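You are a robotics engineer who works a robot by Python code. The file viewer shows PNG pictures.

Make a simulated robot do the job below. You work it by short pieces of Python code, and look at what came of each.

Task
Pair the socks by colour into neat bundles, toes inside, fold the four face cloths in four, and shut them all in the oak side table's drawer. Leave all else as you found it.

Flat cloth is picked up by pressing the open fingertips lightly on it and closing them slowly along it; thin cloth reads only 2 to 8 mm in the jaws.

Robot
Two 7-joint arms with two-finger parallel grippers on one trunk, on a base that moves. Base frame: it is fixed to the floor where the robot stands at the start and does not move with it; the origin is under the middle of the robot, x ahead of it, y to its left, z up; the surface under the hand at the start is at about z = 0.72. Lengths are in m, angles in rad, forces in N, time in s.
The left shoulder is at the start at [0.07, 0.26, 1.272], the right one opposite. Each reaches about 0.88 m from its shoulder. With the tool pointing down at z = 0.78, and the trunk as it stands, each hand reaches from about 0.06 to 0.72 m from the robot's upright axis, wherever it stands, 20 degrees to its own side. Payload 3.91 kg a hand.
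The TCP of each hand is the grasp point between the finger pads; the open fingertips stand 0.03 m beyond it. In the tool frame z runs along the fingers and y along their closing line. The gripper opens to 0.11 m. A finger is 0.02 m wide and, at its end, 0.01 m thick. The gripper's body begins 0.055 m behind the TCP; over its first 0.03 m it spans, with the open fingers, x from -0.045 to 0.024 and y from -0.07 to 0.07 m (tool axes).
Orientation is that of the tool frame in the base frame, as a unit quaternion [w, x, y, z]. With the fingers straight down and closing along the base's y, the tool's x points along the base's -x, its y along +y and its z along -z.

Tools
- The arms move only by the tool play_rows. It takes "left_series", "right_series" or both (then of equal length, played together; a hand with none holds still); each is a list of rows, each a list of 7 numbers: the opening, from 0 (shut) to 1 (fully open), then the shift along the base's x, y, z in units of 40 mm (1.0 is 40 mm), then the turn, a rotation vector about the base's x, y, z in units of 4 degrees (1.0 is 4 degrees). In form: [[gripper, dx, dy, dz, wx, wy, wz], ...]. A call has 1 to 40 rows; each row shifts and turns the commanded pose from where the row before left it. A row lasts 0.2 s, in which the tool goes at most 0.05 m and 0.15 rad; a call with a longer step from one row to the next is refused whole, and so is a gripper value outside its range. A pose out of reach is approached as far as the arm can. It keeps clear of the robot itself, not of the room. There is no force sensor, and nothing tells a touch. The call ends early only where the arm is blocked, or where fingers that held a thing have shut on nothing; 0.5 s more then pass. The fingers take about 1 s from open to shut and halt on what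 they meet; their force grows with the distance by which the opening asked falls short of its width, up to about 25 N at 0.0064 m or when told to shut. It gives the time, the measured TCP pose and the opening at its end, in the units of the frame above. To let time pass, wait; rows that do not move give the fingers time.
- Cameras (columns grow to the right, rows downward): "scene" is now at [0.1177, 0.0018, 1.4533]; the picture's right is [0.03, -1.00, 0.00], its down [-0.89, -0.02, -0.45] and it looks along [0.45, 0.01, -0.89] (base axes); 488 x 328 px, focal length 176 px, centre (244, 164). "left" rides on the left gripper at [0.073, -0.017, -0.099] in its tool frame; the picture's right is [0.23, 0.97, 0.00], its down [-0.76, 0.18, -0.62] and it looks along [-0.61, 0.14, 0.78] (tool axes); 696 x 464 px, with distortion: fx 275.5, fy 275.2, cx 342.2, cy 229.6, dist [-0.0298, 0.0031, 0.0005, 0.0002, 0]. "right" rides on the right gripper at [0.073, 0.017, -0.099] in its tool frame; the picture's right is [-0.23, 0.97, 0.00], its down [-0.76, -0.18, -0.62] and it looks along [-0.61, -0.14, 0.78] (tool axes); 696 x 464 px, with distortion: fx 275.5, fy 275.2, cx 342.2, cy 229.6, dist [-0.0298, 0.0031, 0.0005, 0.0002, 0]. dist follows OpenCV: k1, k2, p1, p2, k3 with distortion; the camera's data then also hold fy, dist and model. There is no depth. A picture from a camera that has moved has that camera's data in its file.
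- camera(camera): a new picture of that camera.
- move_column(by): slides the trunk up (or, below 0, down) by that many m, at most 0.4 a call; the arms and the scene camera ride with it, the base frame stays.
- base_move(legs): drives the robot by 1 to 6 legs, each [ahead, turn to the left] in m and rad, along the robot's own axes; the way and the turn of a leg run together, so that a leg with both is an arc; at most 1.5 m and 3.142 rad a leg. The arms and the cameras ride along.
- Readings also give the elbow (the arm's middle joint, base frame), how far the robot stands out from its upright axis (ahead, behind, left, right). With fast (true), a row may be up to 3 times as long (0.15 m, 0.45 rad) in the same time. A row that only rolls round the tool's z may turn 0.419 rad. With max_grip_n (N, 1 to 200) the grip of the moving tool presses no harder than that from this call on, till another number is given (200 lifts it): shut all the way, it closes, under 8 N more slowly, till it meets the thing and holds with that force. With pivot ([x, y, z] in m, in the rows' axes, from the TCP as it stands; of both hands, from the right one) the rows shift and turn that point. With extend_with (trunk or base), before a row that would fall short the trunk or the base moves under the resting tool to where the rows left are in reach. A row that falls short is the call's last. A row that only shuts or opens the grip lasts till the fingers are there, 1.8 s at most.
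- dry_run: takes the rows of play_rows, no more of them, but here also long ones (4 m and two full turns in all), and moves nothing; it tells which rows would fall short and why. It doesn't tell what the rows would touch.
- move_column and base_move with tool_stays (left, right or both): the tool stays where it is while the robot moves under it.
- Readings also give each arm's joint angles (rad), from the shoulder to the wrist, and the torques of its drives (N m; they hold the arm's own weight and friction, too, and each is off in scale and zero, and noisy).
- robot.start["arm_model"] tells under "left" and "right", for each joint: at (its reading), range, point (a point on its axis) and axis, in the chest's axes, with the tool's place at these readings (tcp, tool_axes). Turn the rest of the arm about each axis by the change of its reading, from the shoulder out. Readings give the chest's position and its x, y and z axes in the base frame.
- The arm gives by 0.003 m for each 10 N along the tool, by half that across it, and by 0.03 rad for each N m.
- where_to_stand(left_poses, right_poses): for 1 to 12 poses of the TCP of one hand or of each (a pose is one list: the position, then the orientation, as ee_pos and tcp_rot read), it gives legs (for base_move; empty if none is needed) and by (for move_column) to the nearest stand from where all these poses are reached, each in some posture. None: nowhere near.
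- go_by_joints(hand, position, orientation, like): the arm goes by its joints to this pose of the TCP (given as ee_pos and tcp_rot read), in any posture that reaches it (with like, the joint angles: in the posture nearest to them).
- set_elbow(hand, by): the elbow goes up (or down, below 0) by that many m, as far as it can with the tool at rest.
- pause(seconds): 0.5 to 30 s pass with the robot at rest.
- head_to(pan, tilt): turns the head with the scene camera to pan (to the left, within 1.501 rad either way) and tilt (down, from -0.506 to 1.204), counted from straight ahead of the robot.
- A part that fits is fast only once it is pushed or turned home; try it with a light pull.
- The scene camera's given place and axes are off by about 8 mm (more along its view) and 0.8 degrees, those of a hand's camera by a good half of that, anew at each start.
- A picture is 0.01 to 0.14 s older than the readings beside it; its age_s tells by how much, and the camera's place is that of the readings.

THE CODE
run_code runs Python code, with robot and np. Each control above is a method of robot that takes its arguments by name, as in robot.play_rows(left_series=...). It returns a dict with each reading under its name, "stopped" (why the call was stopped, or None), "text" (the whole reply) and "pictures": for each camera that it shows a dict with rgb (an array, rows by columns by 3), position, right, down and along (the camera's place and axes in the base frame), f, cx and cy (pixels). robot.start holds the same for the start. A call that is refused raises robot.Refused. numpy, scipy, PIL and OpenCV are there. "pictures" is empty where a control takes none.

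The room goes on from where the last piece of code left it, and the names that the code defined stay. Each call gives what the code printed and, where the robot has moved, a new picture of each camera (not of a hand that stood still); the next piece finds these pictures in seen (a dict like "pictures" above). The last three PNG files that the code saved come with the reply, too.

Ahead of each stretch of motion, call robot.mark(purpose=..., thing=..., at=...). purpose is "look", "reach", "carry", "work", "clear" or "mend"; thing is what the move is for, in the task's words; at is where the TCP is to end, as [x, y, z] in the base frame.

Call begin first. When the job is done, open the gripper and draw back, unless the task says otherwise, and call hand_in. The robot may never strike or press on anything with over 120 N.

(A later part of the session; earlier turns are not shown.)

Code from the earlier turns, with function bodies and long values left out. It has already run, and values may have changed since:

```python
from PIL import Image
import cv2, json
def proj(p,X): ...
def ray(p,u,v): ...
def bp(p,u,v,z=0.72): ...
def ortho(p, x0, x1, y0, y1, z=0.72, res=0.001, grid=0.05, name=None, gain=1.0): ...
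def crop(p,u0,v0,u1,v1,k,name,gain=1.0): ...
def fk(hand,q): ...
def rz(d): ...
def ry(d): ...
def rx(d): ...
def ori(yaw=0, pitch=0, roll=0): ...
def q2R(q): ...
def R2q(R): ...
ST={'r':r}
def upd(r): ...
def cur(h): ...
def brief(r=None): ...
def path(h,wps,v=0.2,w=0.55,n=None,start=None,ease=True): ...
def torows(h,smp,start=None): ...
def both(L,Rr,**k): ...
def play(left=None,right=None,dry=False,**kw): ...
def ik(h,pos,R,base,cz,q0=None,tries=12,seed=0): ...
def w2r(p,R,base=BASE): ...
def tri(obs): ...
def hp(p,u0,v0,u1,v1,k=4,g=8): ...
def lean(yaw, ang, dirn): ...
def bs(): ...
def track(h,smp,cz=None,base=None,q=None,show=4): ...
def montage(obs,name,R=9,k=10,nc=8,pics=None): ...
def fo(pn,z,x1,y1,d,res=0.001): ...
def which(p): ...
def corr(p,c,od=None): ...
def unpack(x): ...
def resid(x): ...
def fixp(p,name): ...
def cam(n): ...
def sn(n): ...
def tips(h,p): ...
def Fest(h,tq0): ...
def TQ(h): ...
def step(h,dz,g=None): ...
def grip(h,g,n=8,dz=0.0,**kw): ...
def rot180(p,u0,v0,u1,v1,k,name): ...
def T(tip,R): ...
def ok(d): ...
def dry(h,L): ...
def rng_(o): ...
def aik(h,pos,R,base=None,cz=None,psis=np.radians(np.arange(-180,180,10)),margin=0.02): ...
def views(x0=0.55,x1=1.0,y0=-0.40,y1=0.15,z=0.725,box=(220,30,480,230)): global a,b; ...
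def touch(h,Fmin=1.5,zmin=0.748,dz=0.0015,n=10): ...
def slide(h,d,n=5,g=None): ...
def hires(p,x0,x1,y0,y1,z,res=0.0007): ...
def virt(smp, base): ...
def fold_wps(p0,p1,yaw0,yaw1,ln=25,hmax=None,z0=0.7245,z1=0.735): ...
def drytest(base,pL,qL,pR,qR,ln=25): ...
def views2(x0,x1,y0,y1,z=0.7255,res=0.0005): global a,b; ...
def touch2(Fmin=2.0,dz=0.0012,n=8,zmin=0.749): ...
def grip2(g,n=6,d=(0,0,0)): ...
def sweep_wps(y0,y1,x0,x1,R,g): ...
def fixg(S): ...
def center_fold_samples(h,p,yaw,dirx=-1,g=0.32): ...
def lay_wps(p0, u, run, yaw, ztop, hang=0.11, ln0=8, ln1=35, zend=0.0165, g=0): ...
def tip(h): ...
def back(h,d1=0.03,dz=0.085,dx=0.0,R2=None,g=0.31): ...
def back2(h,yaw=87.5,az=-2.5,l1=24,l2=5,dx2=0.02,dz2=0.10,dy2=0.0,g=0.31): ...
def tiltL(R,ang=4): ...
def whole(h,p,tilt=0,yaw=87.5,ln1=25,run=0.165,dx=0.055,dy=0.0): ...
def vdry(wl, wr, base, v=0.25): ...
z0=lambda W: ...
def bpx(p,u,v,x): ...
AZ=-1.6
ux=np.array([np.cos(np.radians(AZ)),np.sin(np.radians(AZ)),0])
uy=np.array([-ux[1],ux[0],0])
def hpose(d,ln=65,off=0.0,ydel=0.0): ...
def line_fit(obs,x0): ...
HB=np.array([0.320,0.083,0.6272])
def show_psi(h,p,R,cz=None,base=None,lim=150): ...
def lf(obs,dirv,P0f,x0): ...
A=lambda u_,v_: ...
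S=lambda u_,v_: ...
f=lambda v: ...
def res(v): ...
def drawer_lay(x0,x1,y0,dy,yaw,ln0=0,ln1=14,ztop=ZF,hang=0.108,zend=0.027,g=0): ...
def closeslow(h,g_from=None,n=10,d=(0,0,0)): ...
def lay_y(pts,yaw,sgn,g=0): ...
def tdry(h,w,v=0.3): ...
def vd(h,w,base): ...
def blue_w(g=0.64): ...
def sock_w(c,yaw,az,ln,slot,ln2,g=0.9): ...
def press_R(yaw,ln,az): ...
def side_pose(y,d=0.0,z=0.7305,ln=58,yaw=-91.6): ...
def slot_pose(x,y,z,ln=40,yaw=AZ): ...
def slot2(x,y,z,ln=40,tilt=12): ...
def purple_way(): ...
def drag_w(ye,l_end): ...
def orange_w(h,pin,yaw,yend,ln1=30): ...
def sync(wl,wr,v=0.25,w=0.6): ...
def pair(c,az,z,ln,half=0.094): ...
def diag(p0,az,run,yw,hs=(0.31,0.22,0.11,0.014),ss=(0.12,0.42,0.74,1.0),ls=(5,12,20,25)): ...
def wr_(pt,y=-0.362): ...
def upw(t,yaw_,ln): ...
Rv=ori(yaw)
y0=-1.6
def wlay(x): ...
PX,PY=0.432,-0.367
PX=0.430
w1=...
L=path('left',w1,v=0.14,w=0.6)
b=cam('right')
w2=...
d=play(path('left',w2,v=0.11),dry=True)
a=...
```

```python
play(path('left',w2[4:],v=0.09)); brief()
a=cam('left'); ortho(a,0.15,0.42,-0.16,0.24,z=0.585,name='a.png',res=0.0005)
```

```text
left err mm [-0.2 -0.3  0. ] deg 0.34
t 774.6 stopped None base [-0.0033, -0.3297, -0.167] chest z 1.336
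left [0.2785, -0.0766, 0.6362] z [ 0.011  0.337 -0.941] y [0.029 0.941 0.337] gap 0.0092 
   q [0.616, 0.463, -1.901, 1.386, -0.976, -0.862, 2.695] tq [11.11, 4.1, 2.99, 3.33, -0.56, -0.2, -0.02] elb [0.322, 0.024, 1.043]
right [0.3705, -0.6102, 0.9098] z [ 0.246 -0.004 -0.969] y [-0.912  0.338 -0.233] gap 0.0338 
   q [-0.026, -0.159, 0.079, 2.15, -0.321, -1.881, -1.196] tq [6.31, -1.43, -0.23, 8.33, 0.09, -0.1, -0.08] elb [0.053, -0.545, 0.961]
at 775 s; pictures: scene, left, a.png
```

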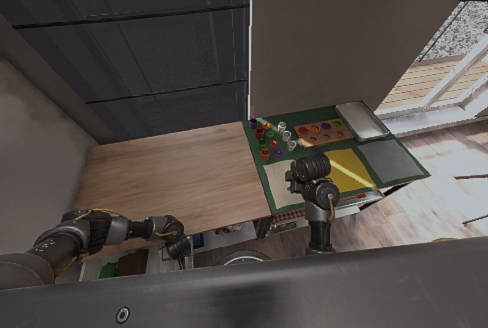

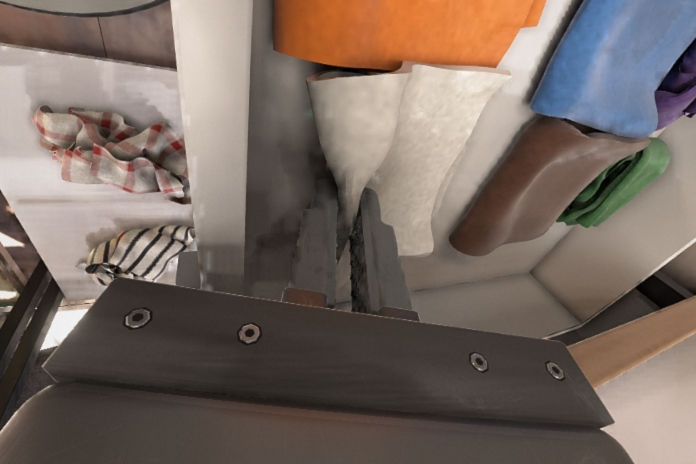

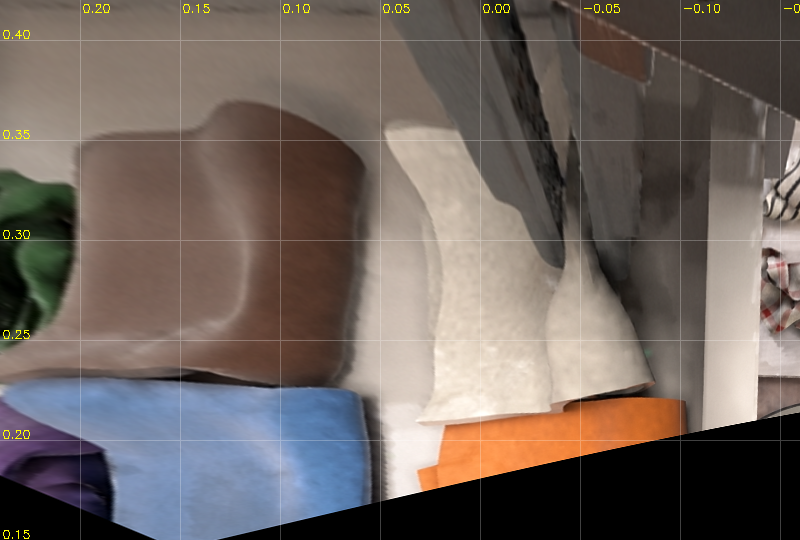

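```python
t=tip('left')
wrel=lay_y([(t[0]-0.001,t[1]-0.002,t[2]+0.001,12)],y0,-1,g=0.2)+lay_y([(t[0]-0.002,t[1]-0.002,t[2]+0.012,6)],y0,-1,g=0.27)+lay_y([(t[0]-0.015,t[1]+0.005,0.68,2),(0.215,0.02,0.77,0)],y0,-1,g=0.3)
L=path('left',wrel[:2],v=0.03,w=0.25,ease=False)
L2=path('left',wrel[2:],v=0.15,start=wrel[1][:2]); L2=[(p,R,0.27+0.03*(i+1)/len(L2)) for i,(p,R,g) in enumerate(L2)]
d=play(L+L2,dry=True)
if ok(d):
    robot.mark(purpose='clear',thing='white face cloth',at=[0.215,0.02,0.80])
    play(L+L2); brief()
    a=cam('left'); ortho(a,0.10,0.42,-0.16,0.32,z=0.585,name='a.png',res=0.0005)
```

```text
dry: [13] every row is in reach
left err mm [0.1 1.1 0.5] deg 0.17
t 777.7 stopped None base [-0.0033, -0.3297, -0.167] chest z 1.3368
left [0.2151, 0.0211, 0.8005] z [-0.002  0.    -1.   ] y [ 0.03  1.   -0.  ] gap 0.0327 
   q [0.698, 1.197, -1.997, 2.178, -0.461, -0.85, 2.218] tq [5.19, 11.29, 2.4, 4.61, 0.05, 0.13, -0.08] elb [0.257, 0.236, 1.202]
right [0.3705, -0.6099, 0.91] z [ 0.246 -0.004 -0.969] y [-0.912  0.338 -0.233] gap 0.0338 
   q [-0.028, -0.159, 0.079, 2.149, -0.321, -1.88, -1.196] tq [6.18, -0.52, -0.51, 8.46, 0.01, -0.05, 0.01] elb [0.053, -0.545, 0.962]
at 778 s; pictures: scene, left, a.png
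```

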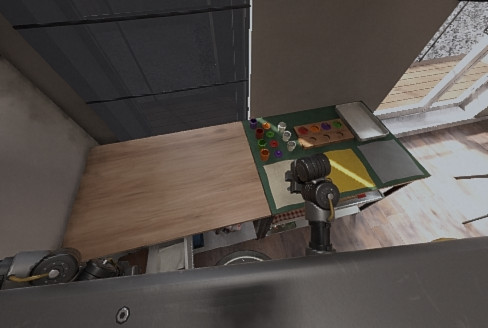

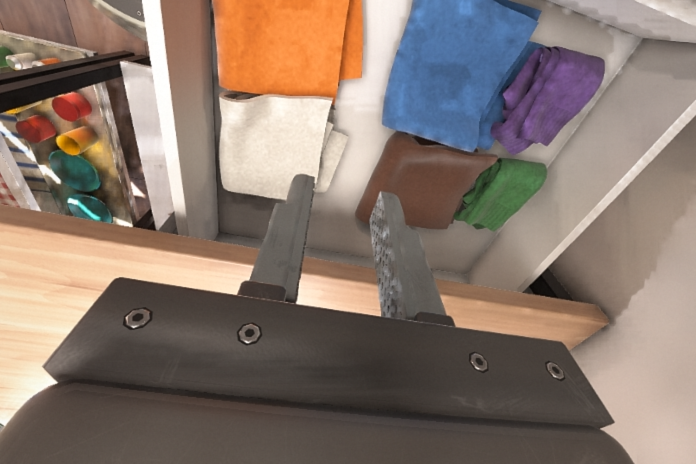

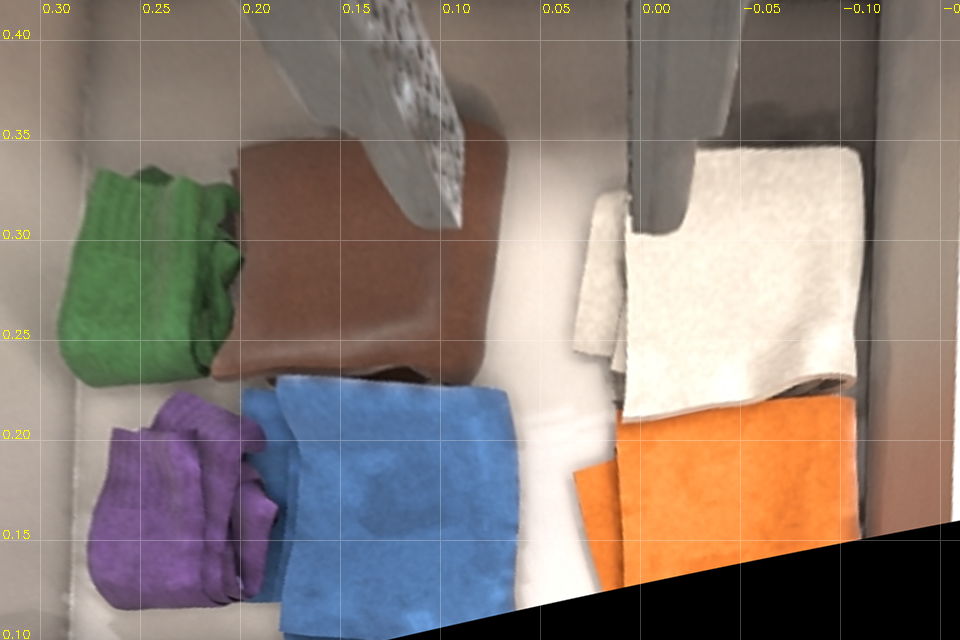

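```python
crop(a,205,50,385,215,5,'a.png'); crop(a,370,0,620,240,4,'b.png',gain=1.3)
```

```text
at 778 s; pictures: a.png, b.png
```

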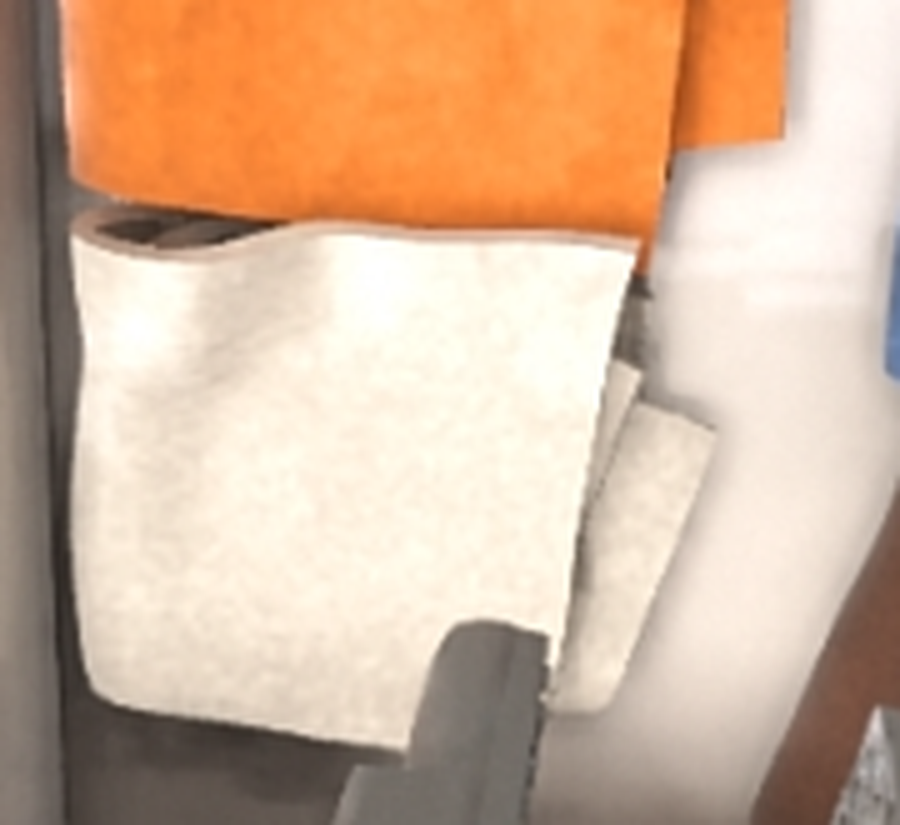

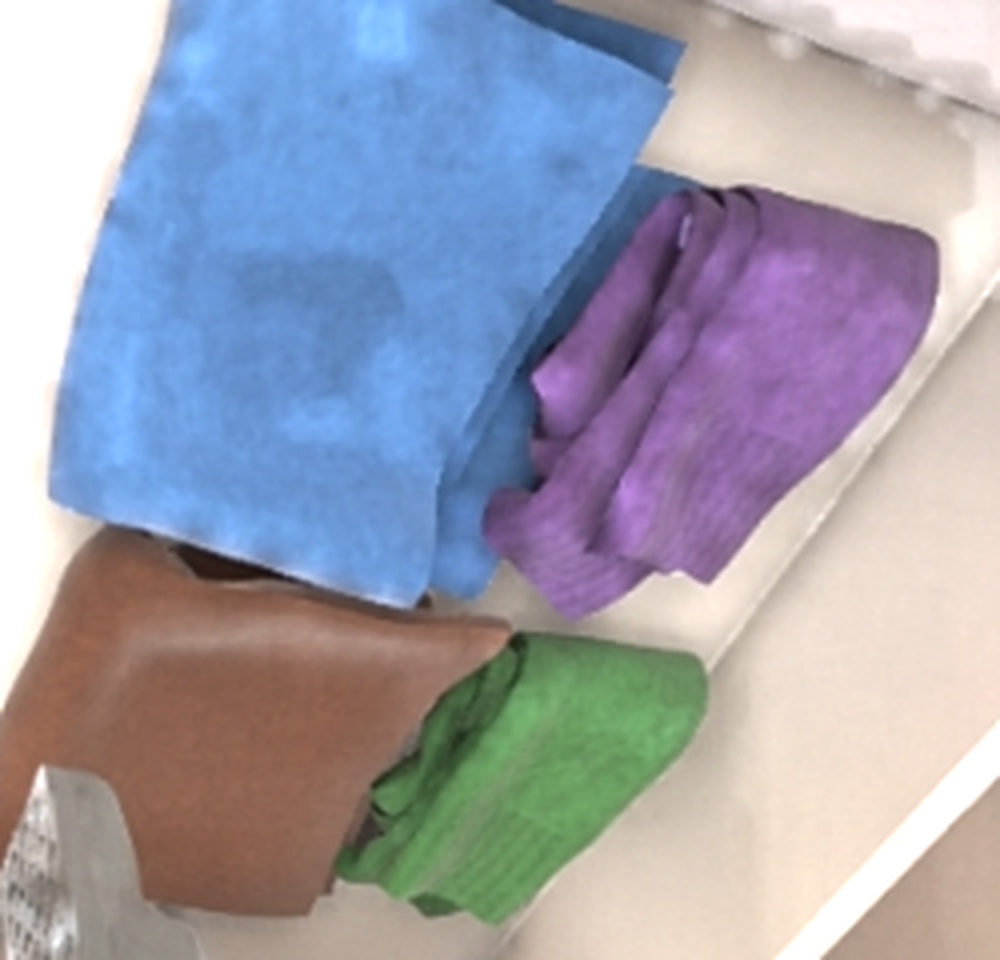

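```python
Rp=lean(y0,28,AZ); zt=Rp[:,2]; nn=np.cross(np.cross(zt,ux),zt); nn/=np.linalg.norm(nn)
def ppose(d,up=0.0,g=0.0):
    B=HB-ux*d; return (B-0.016*nn-0.012*zt+[0,0,up],Rp,g)
print(HB,ppose(0.3)[0],ppose(0)[0],nn)
wa=[(np.array([0.09,0.06,0.81]),lean(y0,12,AZ),0.15),(ppose(0.335,0.085)[0],lean(y0,25,AZ),0.0),ppose(0.325,0.02),ppose(0.315)]
tdry('left',wa); tdry('left',wa+[ppose(0.15),ppose(-0.005)])
for p,R,g in wa+[ppose(0.2),ppose(0.1),ppose(0)]: show_psi('left',p,R,lim=180)
s=cam('scene'); crop(s,170,205,290,275,8,'s.png',gain=2.0)
```

```text
[0.32   0.083  0.6272] [0.00036385 0.09192825 0.63028383] [0.30024688 0.08355175 0.63028383] [ 0.88260334 -0.02465334  0.46947156]
left 12 every row is in reach
left 19 every row is in reach
[0.09 0.06 0.81] [(-160, 0.56, -0.72, 0.9, [0.01, 0.26, 1.22]), (-160, 0.56, -0.72, 0.9, [0.01, 0.26, 1.22]), (-140, 0.88, -0.75, 1.0, [0.09, 0.27, 1.2]), (-140, 0.88, -0.75, 1.0, [0.09, 0.27, 1.2]), (-120, 1.2, -0.78, 1.0, [0.17, 0.25, 1.16]), (-40, -0.04, -1.8, -2.3, [0.26, -0.17, 1.0]), (-20, 0.46, -1.81, -2.4, [0.19, -0.21, 0.99]), (80, -1.36, -0.8, 0.6, [-0.16, -0.08, 1.07]), (100, -1.03, -0.76, 0.6, [-0.19, -0.02, 1.11])]
[-0.035  0.093  0.715] [(-140, 0.82, -0.09, 0.9, [-0.09, 0.19, 1.16]), (-140, 0.82, -0.09, 0.9, [-0.09, 0.19, 1.16]), (-120, 1.09, -0.24, 1.1, [-0.03, 0.2, 1.13]), (-120, 1.09, -0.24, 1.1, [-0.03, 0.2, 1.13]), (-100, 1.33, -0.44, 1.2, [0.02, 0.19, 1.09]), (-100, 1.33, -0.44, 1.2, [0.02, 0.19, 1.09]), (0, 1.24, -1.93, 2.8, [0.09, -0.06, 0.96]), (60, -1.44, -0.55, -0.5, [-0.09, -0.12, 1.02]), (80, -1.21, -0.33, -0.3, [-0.14, -0.12, 1.06]), (100, -0.95, -0.16, -0.2, [-0.18, -0.09, 1.1]), (120, -0.67, -0.03, -0.0, [-0.21, -0.05, 1.13])]
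[-0.025  0.093  0.65 ] [(-180, 0.27, 0.22, 0.6, [-0.15, 0.09, 1.13]), (-160, 0.55, 0.14, 0.8, [-0.12, 0.13, 1.12]), (-140, 0.82, 0.02, 1.0, [-0.08, 0.15, 1.1]), (-140, 0.82, 0.02, 1.0, [-0.08, 0.15, 1.1]), (-120, 1.04, -0.17, 1.3, [-0.04, 0.16, 1.08]), (-120, 1.04, -0.17, 1.3, [-0.04, 0.16, 1.08]), (-100, 1.22, -0.42, 1.5, [0.0, 0.15, 1.06]), (-100, 1.22, -0.42, 1.5, [0.0, 0.15, 1.06]), (-80, 1.35, -0.72, 1.7, [0.04, 0.13, 1.03]), (-80, 1.35, -0.72, 1.7, [0.04, 0.13, 1.03]), (40, -1.37, -0.8, -1.0, [-0.04, -0.09, 0.99]), (60, -1.26, -0.5, -0.8, [-0.08, -0.09, 1.01]), (80, -1.1, -0.24, -0.6, [-0.11, -0.08, 1.03]), (100, -0.88, -0.03, -0.4, [-0.15, -0.06, 1.06]), (120, -0.62, 0.12, -0.1, [-0.17, -0.03, 1.09]), (140, -0.33, 0.2, 0.1, [-0.18, 0.01, 1.11]), (160, -0.03, 0.23, 0.3, [-0.17, 0.05, 1.12])]
[-0.015  0.092  0.63 ] [(-180, 0.27, 0.23, 0.6, [-0.13, 0.09, 1.11]), (-160, 0.55, 0.16, 0.9, [-0.1, 0.12, 1.1]), (-140, 0.81, 0.02, 1.1, [-0.07, 0.14, 1.09]), (-120, 1.02, -0.17, 1.3, [-0.03, 0.14, 1.07]), (-120, 1.02, -0.17, 1.3, [-0.03, 0.14, 1.07]), (-100, 1.17, -0.43, 1.6, [0.01, 0.13, 1.04]), (-100, 1.17, -0.43, 1.6, [0.01, 0.13, 1.04]), (-80, 1.26, -0.74, 1.8, [0.04, 0.12, 1.02]), (40, -1.27, -0.78, -1.1, [-0.03, -0.08, 0.98]), (60, -1.19, -0.49, -0.9, [-0.07, -0.08, 1.0]), (80, -1.05, -0.22, -0.6, [-0.1, -0.07, 1.02]), (100, -0.85, -0.01, -0.4, [-0.13, -0.05, 1.05]), (120, -0.6, 0.14, -0.1, [-0.15, -0.02, 1.07]), (140, -0.31, 0.22, 0.1, [-0.16, 0.02, 1.09]), (160, -0.02, 0.25, 0.4, [-0.15, 0.05, 1.1])]
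[0.1   0.089 0.63 ] [(-180, 0.38, -0.07, 0.8, [-0.07, 0.15, 1.09]), (-160, 0.62, -0.16, 1.0, [-0.02, 0.17, 1.09]), (-160, 0.62, -0.16, 1.0, [-0.02, 0.17, 1.09]), (-140, 0.83, -0.3, 1.3, [0.04, 0.18, 1.07]), (-140, 0.83, -0.3, 1.3, [0.04, 0.18, 1.07]), (-120, 1.02, -0.5, 1.5, [0.09, 0.17, 1.06]), (-100, 1.16, -0.75, 1.8, [0.14, 0.14, 1.03]), (20, -1.21, -1.02, -1.1, [0.08, -0.12, 0.96]), (40, -1.16, -0.77, -0.8, [0.02, -0.12, 0.97]), (60, -1.04, -0.53, -0.6, [-0.03, -0.11, 0.99]), (80, -0.86, -0.32, -0.4, [-0.08, -0.09, 1.01]), (100, -0.64, -0.17, -0.1, [-0.12, -0.04, 1.03]), (120, -0.39, -0.08, 0.1, [-0.13, 0.01, 1.06]), (140, -0.14, -0.03, 0.3, [-0.13, 0.06, 1.08]), (160, 0.12, -0.03, 0.6, [-0.1, 0.11, 1.09])]
[0.2   0.086 0.63 ] [(-180, 0.5, -0.31, 1.1, [0.05, 0.19, 1.08]), (-180, 0.5, -0.31, 1.1, [0.05, 0.19, 1.08]), (-160, 0.69, -0.43, 1.4, [0.12, 0.19, 1.08]), (-140, 0.86, -0.59, 1.7, [0.18, 0.17, 1.07]), (-40, -0.78, -1.25, -1.6, [0.21, -0.13, 0.97]), (-20, -0.92, -1.16, -1.4, [0.17, -0.14, 0.97]), (0, -0.99, -1.03, -1.1, [0.13, -0.14, 0.96]), (20, -0.99, -0.86, -0.8, [0.08, -0.14, 0.96]), (40, -0.92, -0.67, -0.6, [0.02, -0.12, 0.97]), (60, -0.78, -0.5, -0.3, [-0.03, -0.09, 0.98]), (80, -0.6, -0.36, -0.1, [-0.07, -0.04, 1.0]), (100, -0.39, -0.27, 0.2, [-0.08, 0.02, 1.03]), (120, -0.16, -0.22, 0.4, [-0.08, 0.07, 1.05]), (140, 0.07, -0.21, 0.7, [-0.05, 0.13, 1.06]), (160, 0.29, -0.24, 0.9, [-0.0, 0.16, 1.07])]
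[0.3   0.084 0.63 ] [(-180, 0.53, -0.5, 1.6, [0.2, 0.18, 1.09]), (-160, 0.66, -0.63, 1.9, [0.26, 0.15, 1.09]), (-80, -0.32, -1.16, -1.9, [0.27, -0.14, 1.0]), (-60, -0.54, -1.1, -1.5, [0.22, -0.16, 0.98]), (-40, -0.65, -1.02, -1.2, [0.18, -0.16, 0.97]), (-20, -0.71, -0.92, -1.0, [0.14, -0.15, 0.96]), (0, -0.73, -0.81, -0.7, [0.1, -0.13, 0.96]), (20, -0.69, -0.69, -0.5, [0.05, -0.11, 0.96]), (40, -0.61, -0.57, -0.2, [0.01, -0.06, 0.97]), (60, -0.49, -0.46, 0.1, [-0.01, -0.01, 0.98]), (80, -0.33, -0.38, 0.3, [-0.02, 0.05, 1.0]), (100, -0.15, -0.34, 0.6, [-0.0, 0.1, 1.03]), (120, 0.03, -0.33, 0.8, [0.03, 0.15, 1.05]), (140, 0.21, -0.35, 1.1, [0.08, 0.18, 1.07]), (140, 0.21, -0.35, 1.1, [0.08, 0.18, 1.07]), (160, 0.38, -0.41, 1.4, [0.14, 0.19, 1.08])]
at 778 s; pictures: scene, s.png
```

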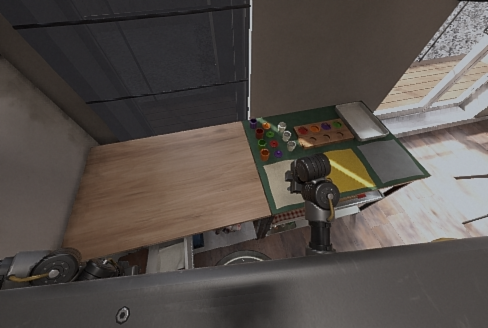

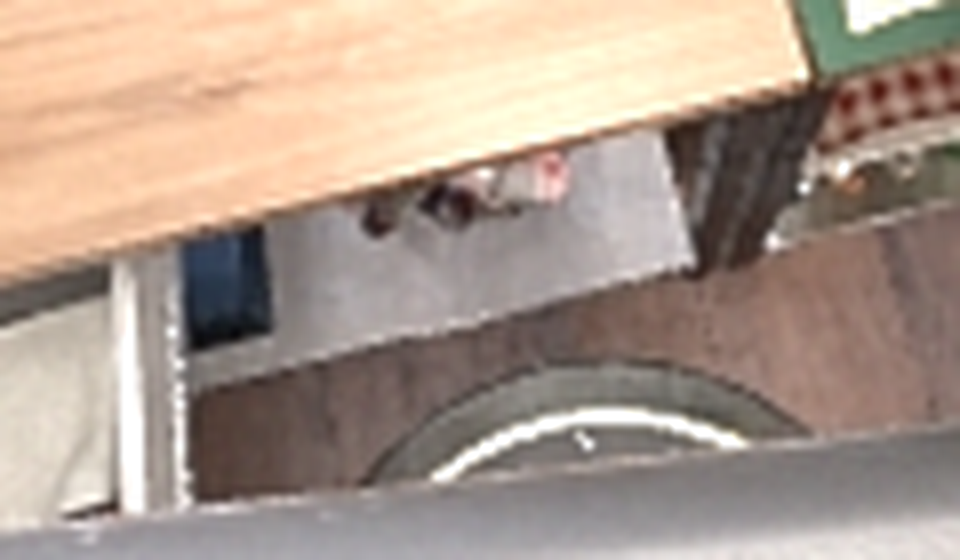

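```python
robot.mark(purpose='reach',thing="oak side table's drawer",at=[float(x) for x in wa[-1][0]])
play(path('left',wa[:2],v=0.2)); brief()
a=cam('left'); im=a['rgb'].copy()
for yy in np.arange(-0.12,0.121,0.02):
    u,v=proj(a,HB-ux*0.3+uy*yy)[0]; cv2.circle(im,(int(round(u)),int(round(v))),2,(255,0,0),-1)
Image.fromarray(im).save('a.png')
```

```text
left err mm [ 0.1 -1.1 -0.2] deg 0.14
t 780.1 stopped None base [-0.0033, -0.3297, -0.167] chest z 1.3353
left [-0.0345, 0.0918, 0.7151] z [ 0.424 -0.01  -0.906] y [0.028 1.    0.002] gap 0.0 
   q [-0.578, 0.843, -1.7, 1.431, 1.248, -0.368, 1.173] tq [-10.91, 11.04, -4.29, 2.7, 0.75, 0.11, -0.05] elb [-0.002, 0.198, 1.107]
right [0.3705, -0.6099, 0.91] z [ 0.246 -0.004 -0.969] y [-0.912  0.338 -0.233] gap 0.0338 
   q [-0.024, -0.161, 0.079, 2.152, -0.319, -1.885, -1.197] tq [5.56, -0.56, -0.49, 8.3, -0.05, 0.0, -0.03] elb [0.053, -0.545, 0.961]
at 780 s; pictures: scene, left, a.png
```

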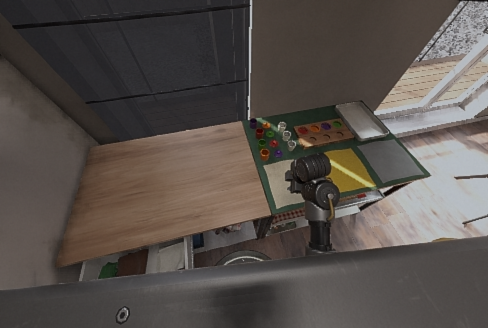

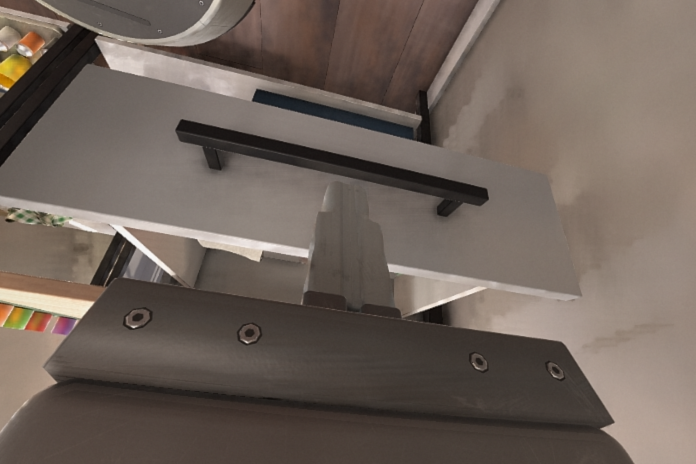

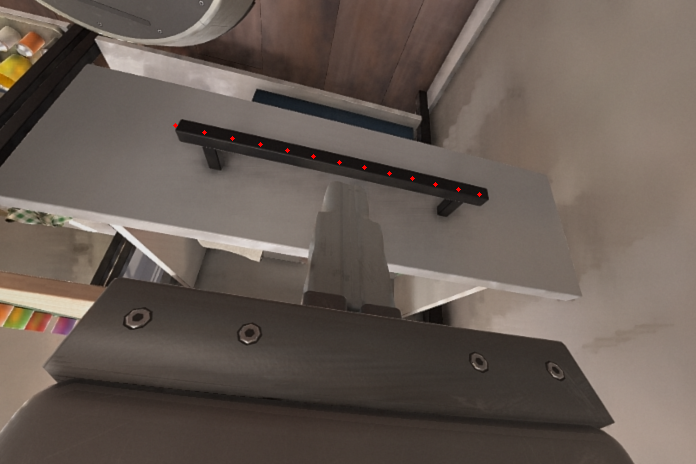

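```python
def Fvec(h,tq0):
    r=ST['r']; q=np.array(r[h+'_joint angles']); t,Rt,pts,ax=fk(h,q)
    J=np.array([np.cross(ax[i],t-pts[i]) for i in range(7)]); d=np.array(r[h+'_joint torques'])-tq0
    f=np.linalg.lstsq(J,d,rcond=None)[0]
    return (rz(np.degrees(r['robot x, y, heading'][2]))@f).round(1)
robot.mark(purpose='work',thing="oak side table's drawer",at=[float(x) for x in ppose(0)[0]])
L=path('left',[ppose(0.325,0.02),ppose(0.312),ppose(0.28),ppose(0.15),ppose(0.014)],v=0.09)
d=play(L,dry=True)
if ok(d):
    play(L); brief()
    a=cam('left'); im=a['rgb'].copy()
    for yy in np.arange(-0.12,0.121,0.02):
        u,v=proj(a,HB+uy*yy)[0]; cv2.circle(im,(int(round(u)),int(round(v))),2,(255,0,0),-1)
    Image.fromarray(im).save('a.png')
```

```text
dry: [26] every row is in reach
left err mm [-2.8  0.1 -1.7] deg 0.52
t 785.6 stopped None base [-0.0033, -0.3297, -0.167] chest z 1.3359
left [0.2835, 0.084, 0.6286] z [ 0.462 -0.015 -0.887] y [ 0.026  1.    -0.004] gap 0.0 
   q [0.021, 0.916, -1.527, 1.351, 0.471, -0.442, 1.478] tq [6.24, 16.69, 4.26, 2.16, 3.02, 0.04, -0.06] elb [0.159, 0.191, 1.081]
right [0.3702, -0.6098, 0.9103] z [ 0.247 -0.006 -0.969] y [-0.912  0.336 -0.234] gap 0.0338 
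   q [-0.026, -0.161, 0.079, 2.15, -0.321, -1.883, -1.196] tq [6.37, -1.44, -0.6, 7.89, 0.04, -0.02, -0.02] elb [0.053, -0.545, 0.961]
at 786 s; pictures: scene, left, a.png
```

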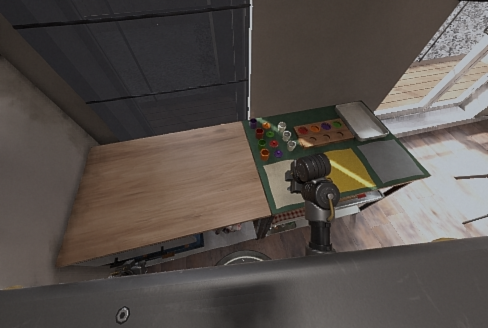

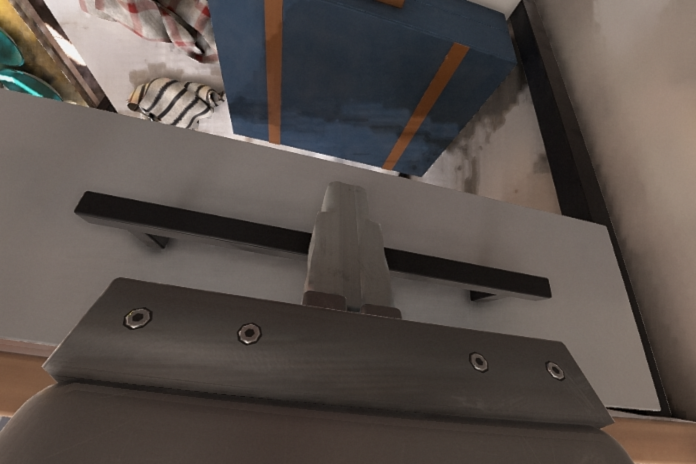

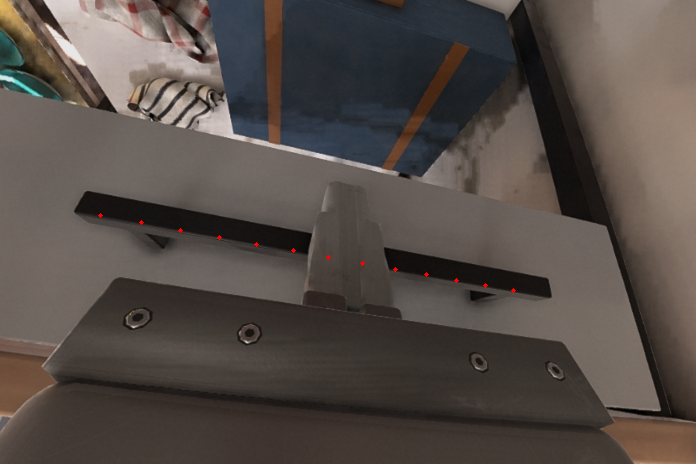

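```python
tq0=TQ('left'); 
slide('left',ux*0.012,n=3); print(cur('left')[0],Fvec('left',tq0),ST['r']['stopped'])
for i in range(5):
    p_=cur('left')[0]; slide('left',ux*0.003,n=1); F=Fvec('left',tq0); print(cur('left')[0],((cur('left')[0]-p_)@ux*1000).round(1),F,ST['r']['stopped'])
    if F@ux>10 or ST['r']['stopped']: break
a=cam('left'); im=a['rgb'].copy()
for yy in np.arange(-0.12,0.121,0.02):
    u,v=proj(a,HB+uy*yy)[0]; cv2.circle(im,(int(round(u)),int(round(v))),2,(255,0,0),-1)
Image.fromarray(np.clip(im*1.5,0,255).astype(np.uint8)).save('a.png')
```

```text
[0.2996 0.0841 0.6304] [ -3.   -0.5 -10.1] None
[0.2998 0.084  0.6301] 0.2 [-0.3 -1.1 -8.3] None
[0.3001 0.0839 0.6297] 0.3 [ 4.8 -1.  -9.2] None
[0.3001 0.0839 0.6297] 0.0 [ 8.  -2.2 -6. ] None
[0.3002 0.0839 0.6298] 0.1 [13.2 -2.  -8.8] None
at 788 s; pictures: scene, left, a.png
```

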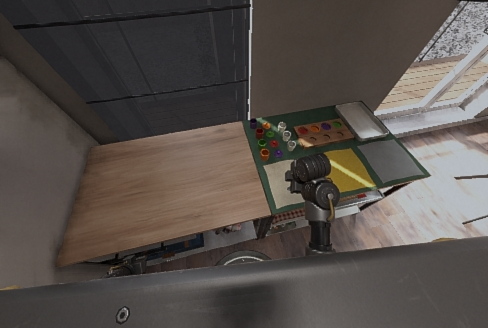

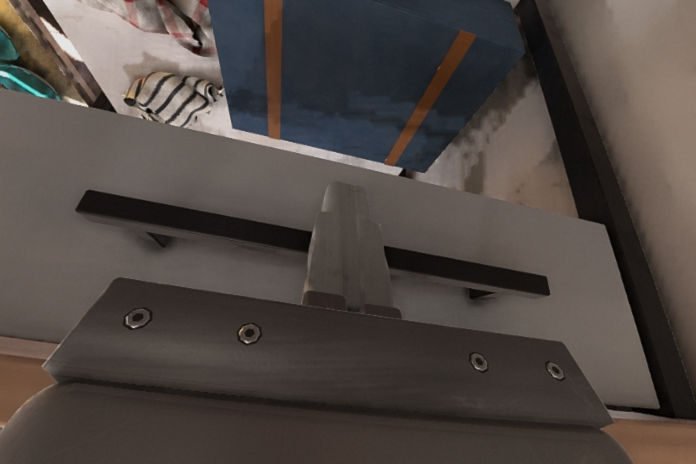

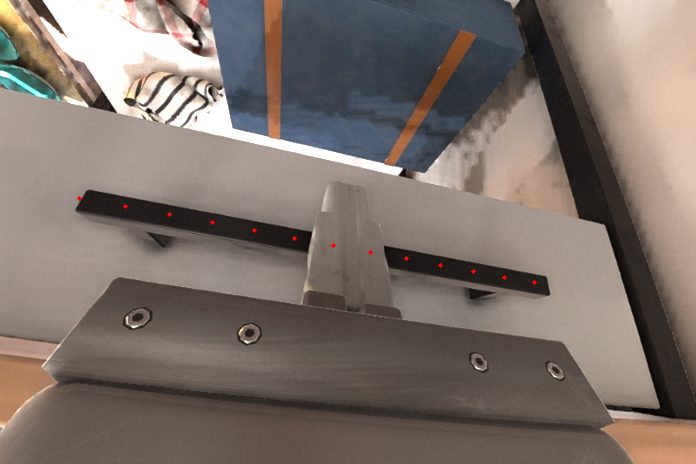

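```python
w=[(ppose(0.045,0.005)[0],Rp,0.1),(np.array([0.20,0.07,0.72]),lean(y0,24,AZ),0.5),(np.array([0.19,0.04,0.82]),lean(y0,15,AZ),0.8)]
L=path('left',w,v=0.15); pr_,Rr_=cur('right'); Rr=[(pr_,Rr_,0.31+0.49*(i+1)/len(L)) for i in range(len(L))]
d=play(L,Rr,dry=True)
if ok(d):
    robot.mark(purpose='clear',thing="oak side table's drawer",at=[0.19,0.04,0.82])
    play(L,Rr); brief()
    a=cam('left'); im=a['rgb'].copy()
    for yy in np.arange(-0.12,0.121,0.02):
        u,v=proj(a,HB+uy*yy)[0]; cv2.circle(im,(int(round(u)),int(round(v))),1,(255,0,0),-1)
    Image.fromarray(np.clip(im*1.2,0,255).astype(np.uint8)).resize((1392,928),Image.LANCZOS).save('a.png')
    s=cam('scene'); crop(s,40,80,460,300,3,'s.png',gain=1.4)
```

```text
dry: [11, 11] every row is in reach
left err mm [10.6 -1.2  0.5] deg 0.9
right err mm [ 0.6  0.4 -1.1] deg 0.23
t 791.0 stopped None base [-0.0033, -0.3297, -0.167] chest z 1.3361
left [0.2006, 0.0388, 0.8205] z [ 0.273 -0.005 -0.962] y [0.024 1.    0.001] gap 0.0883 
   q [-0.084, 1.292, -1.546, 2.248, 0.569, -0.915, 1.241] tq [-0.49, 16.1, 0.2, 4.69, 0.57, 0.19, -0.01] elb [0.154, 0.267, 1.202]
right [0.37, -0.6094, 0.9094] z [ 0.247 -0.006 -0.969] y [-0.911  0.339 -0.234] gap 0.088 
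   q [-0.03, -0.157, 0.073, 2.15, -0.323, -1.878, -1.189] tq [5.98, -1.18, -0.42, 8.34, 0.04, -0.03, -0.08] elb [0.052, -0.546, 0.961]
at 791 s; pictures: scene, right, left, a.png, s.png
```

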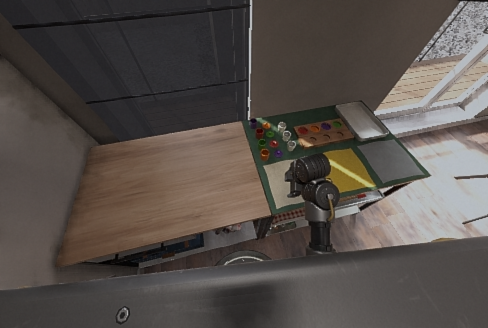

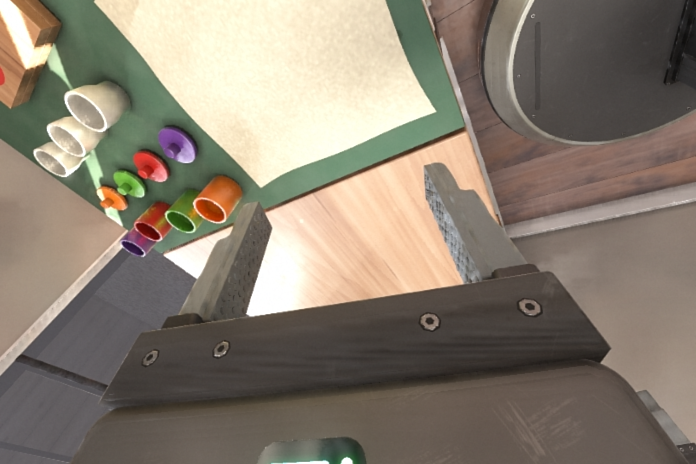

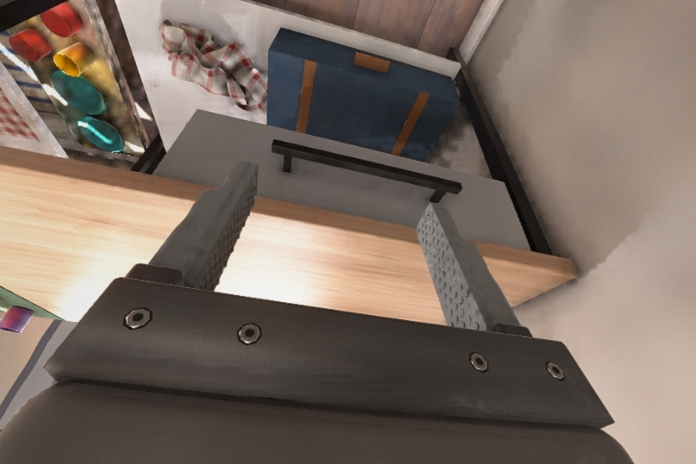

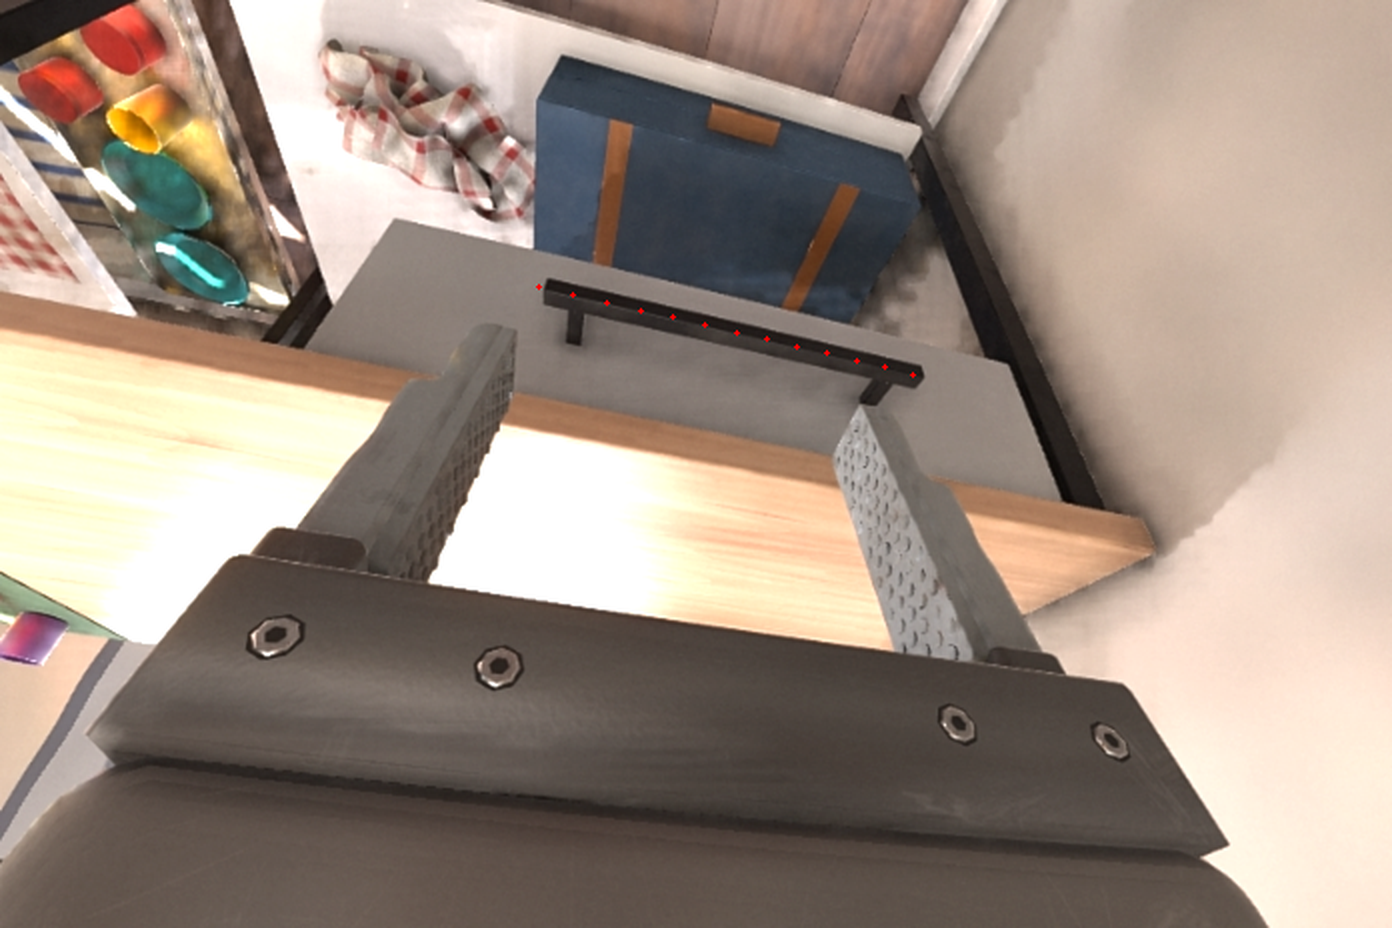

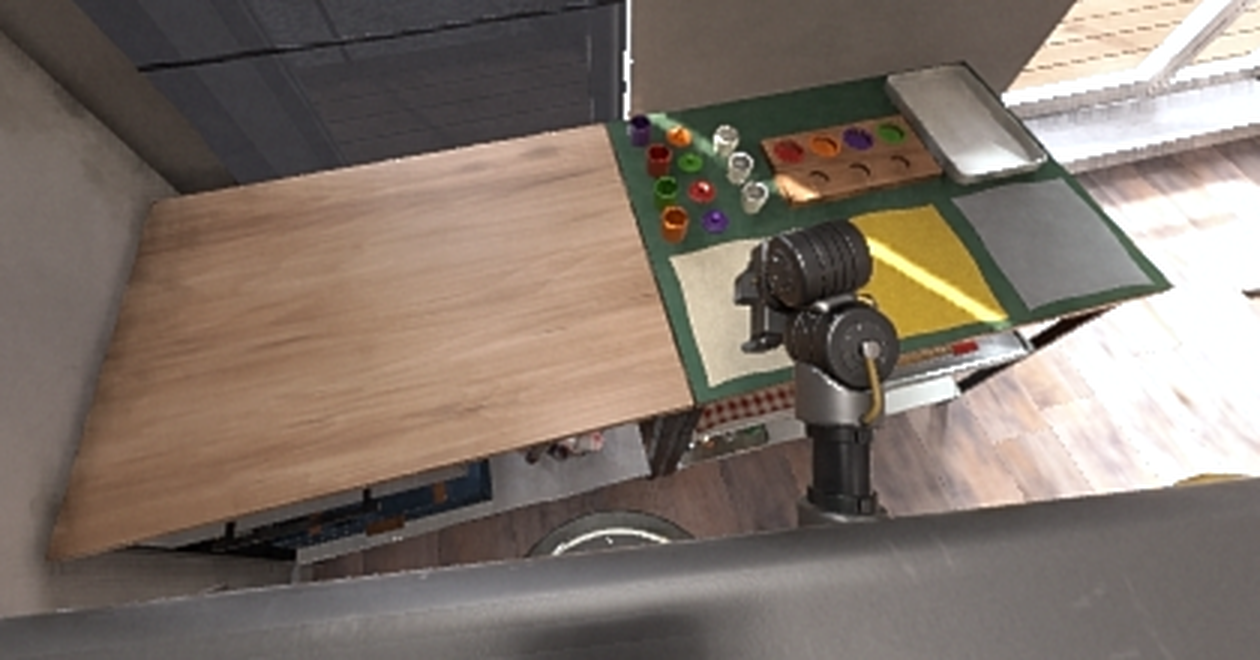

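Request:
hand_in()

```text
Handed in.
```

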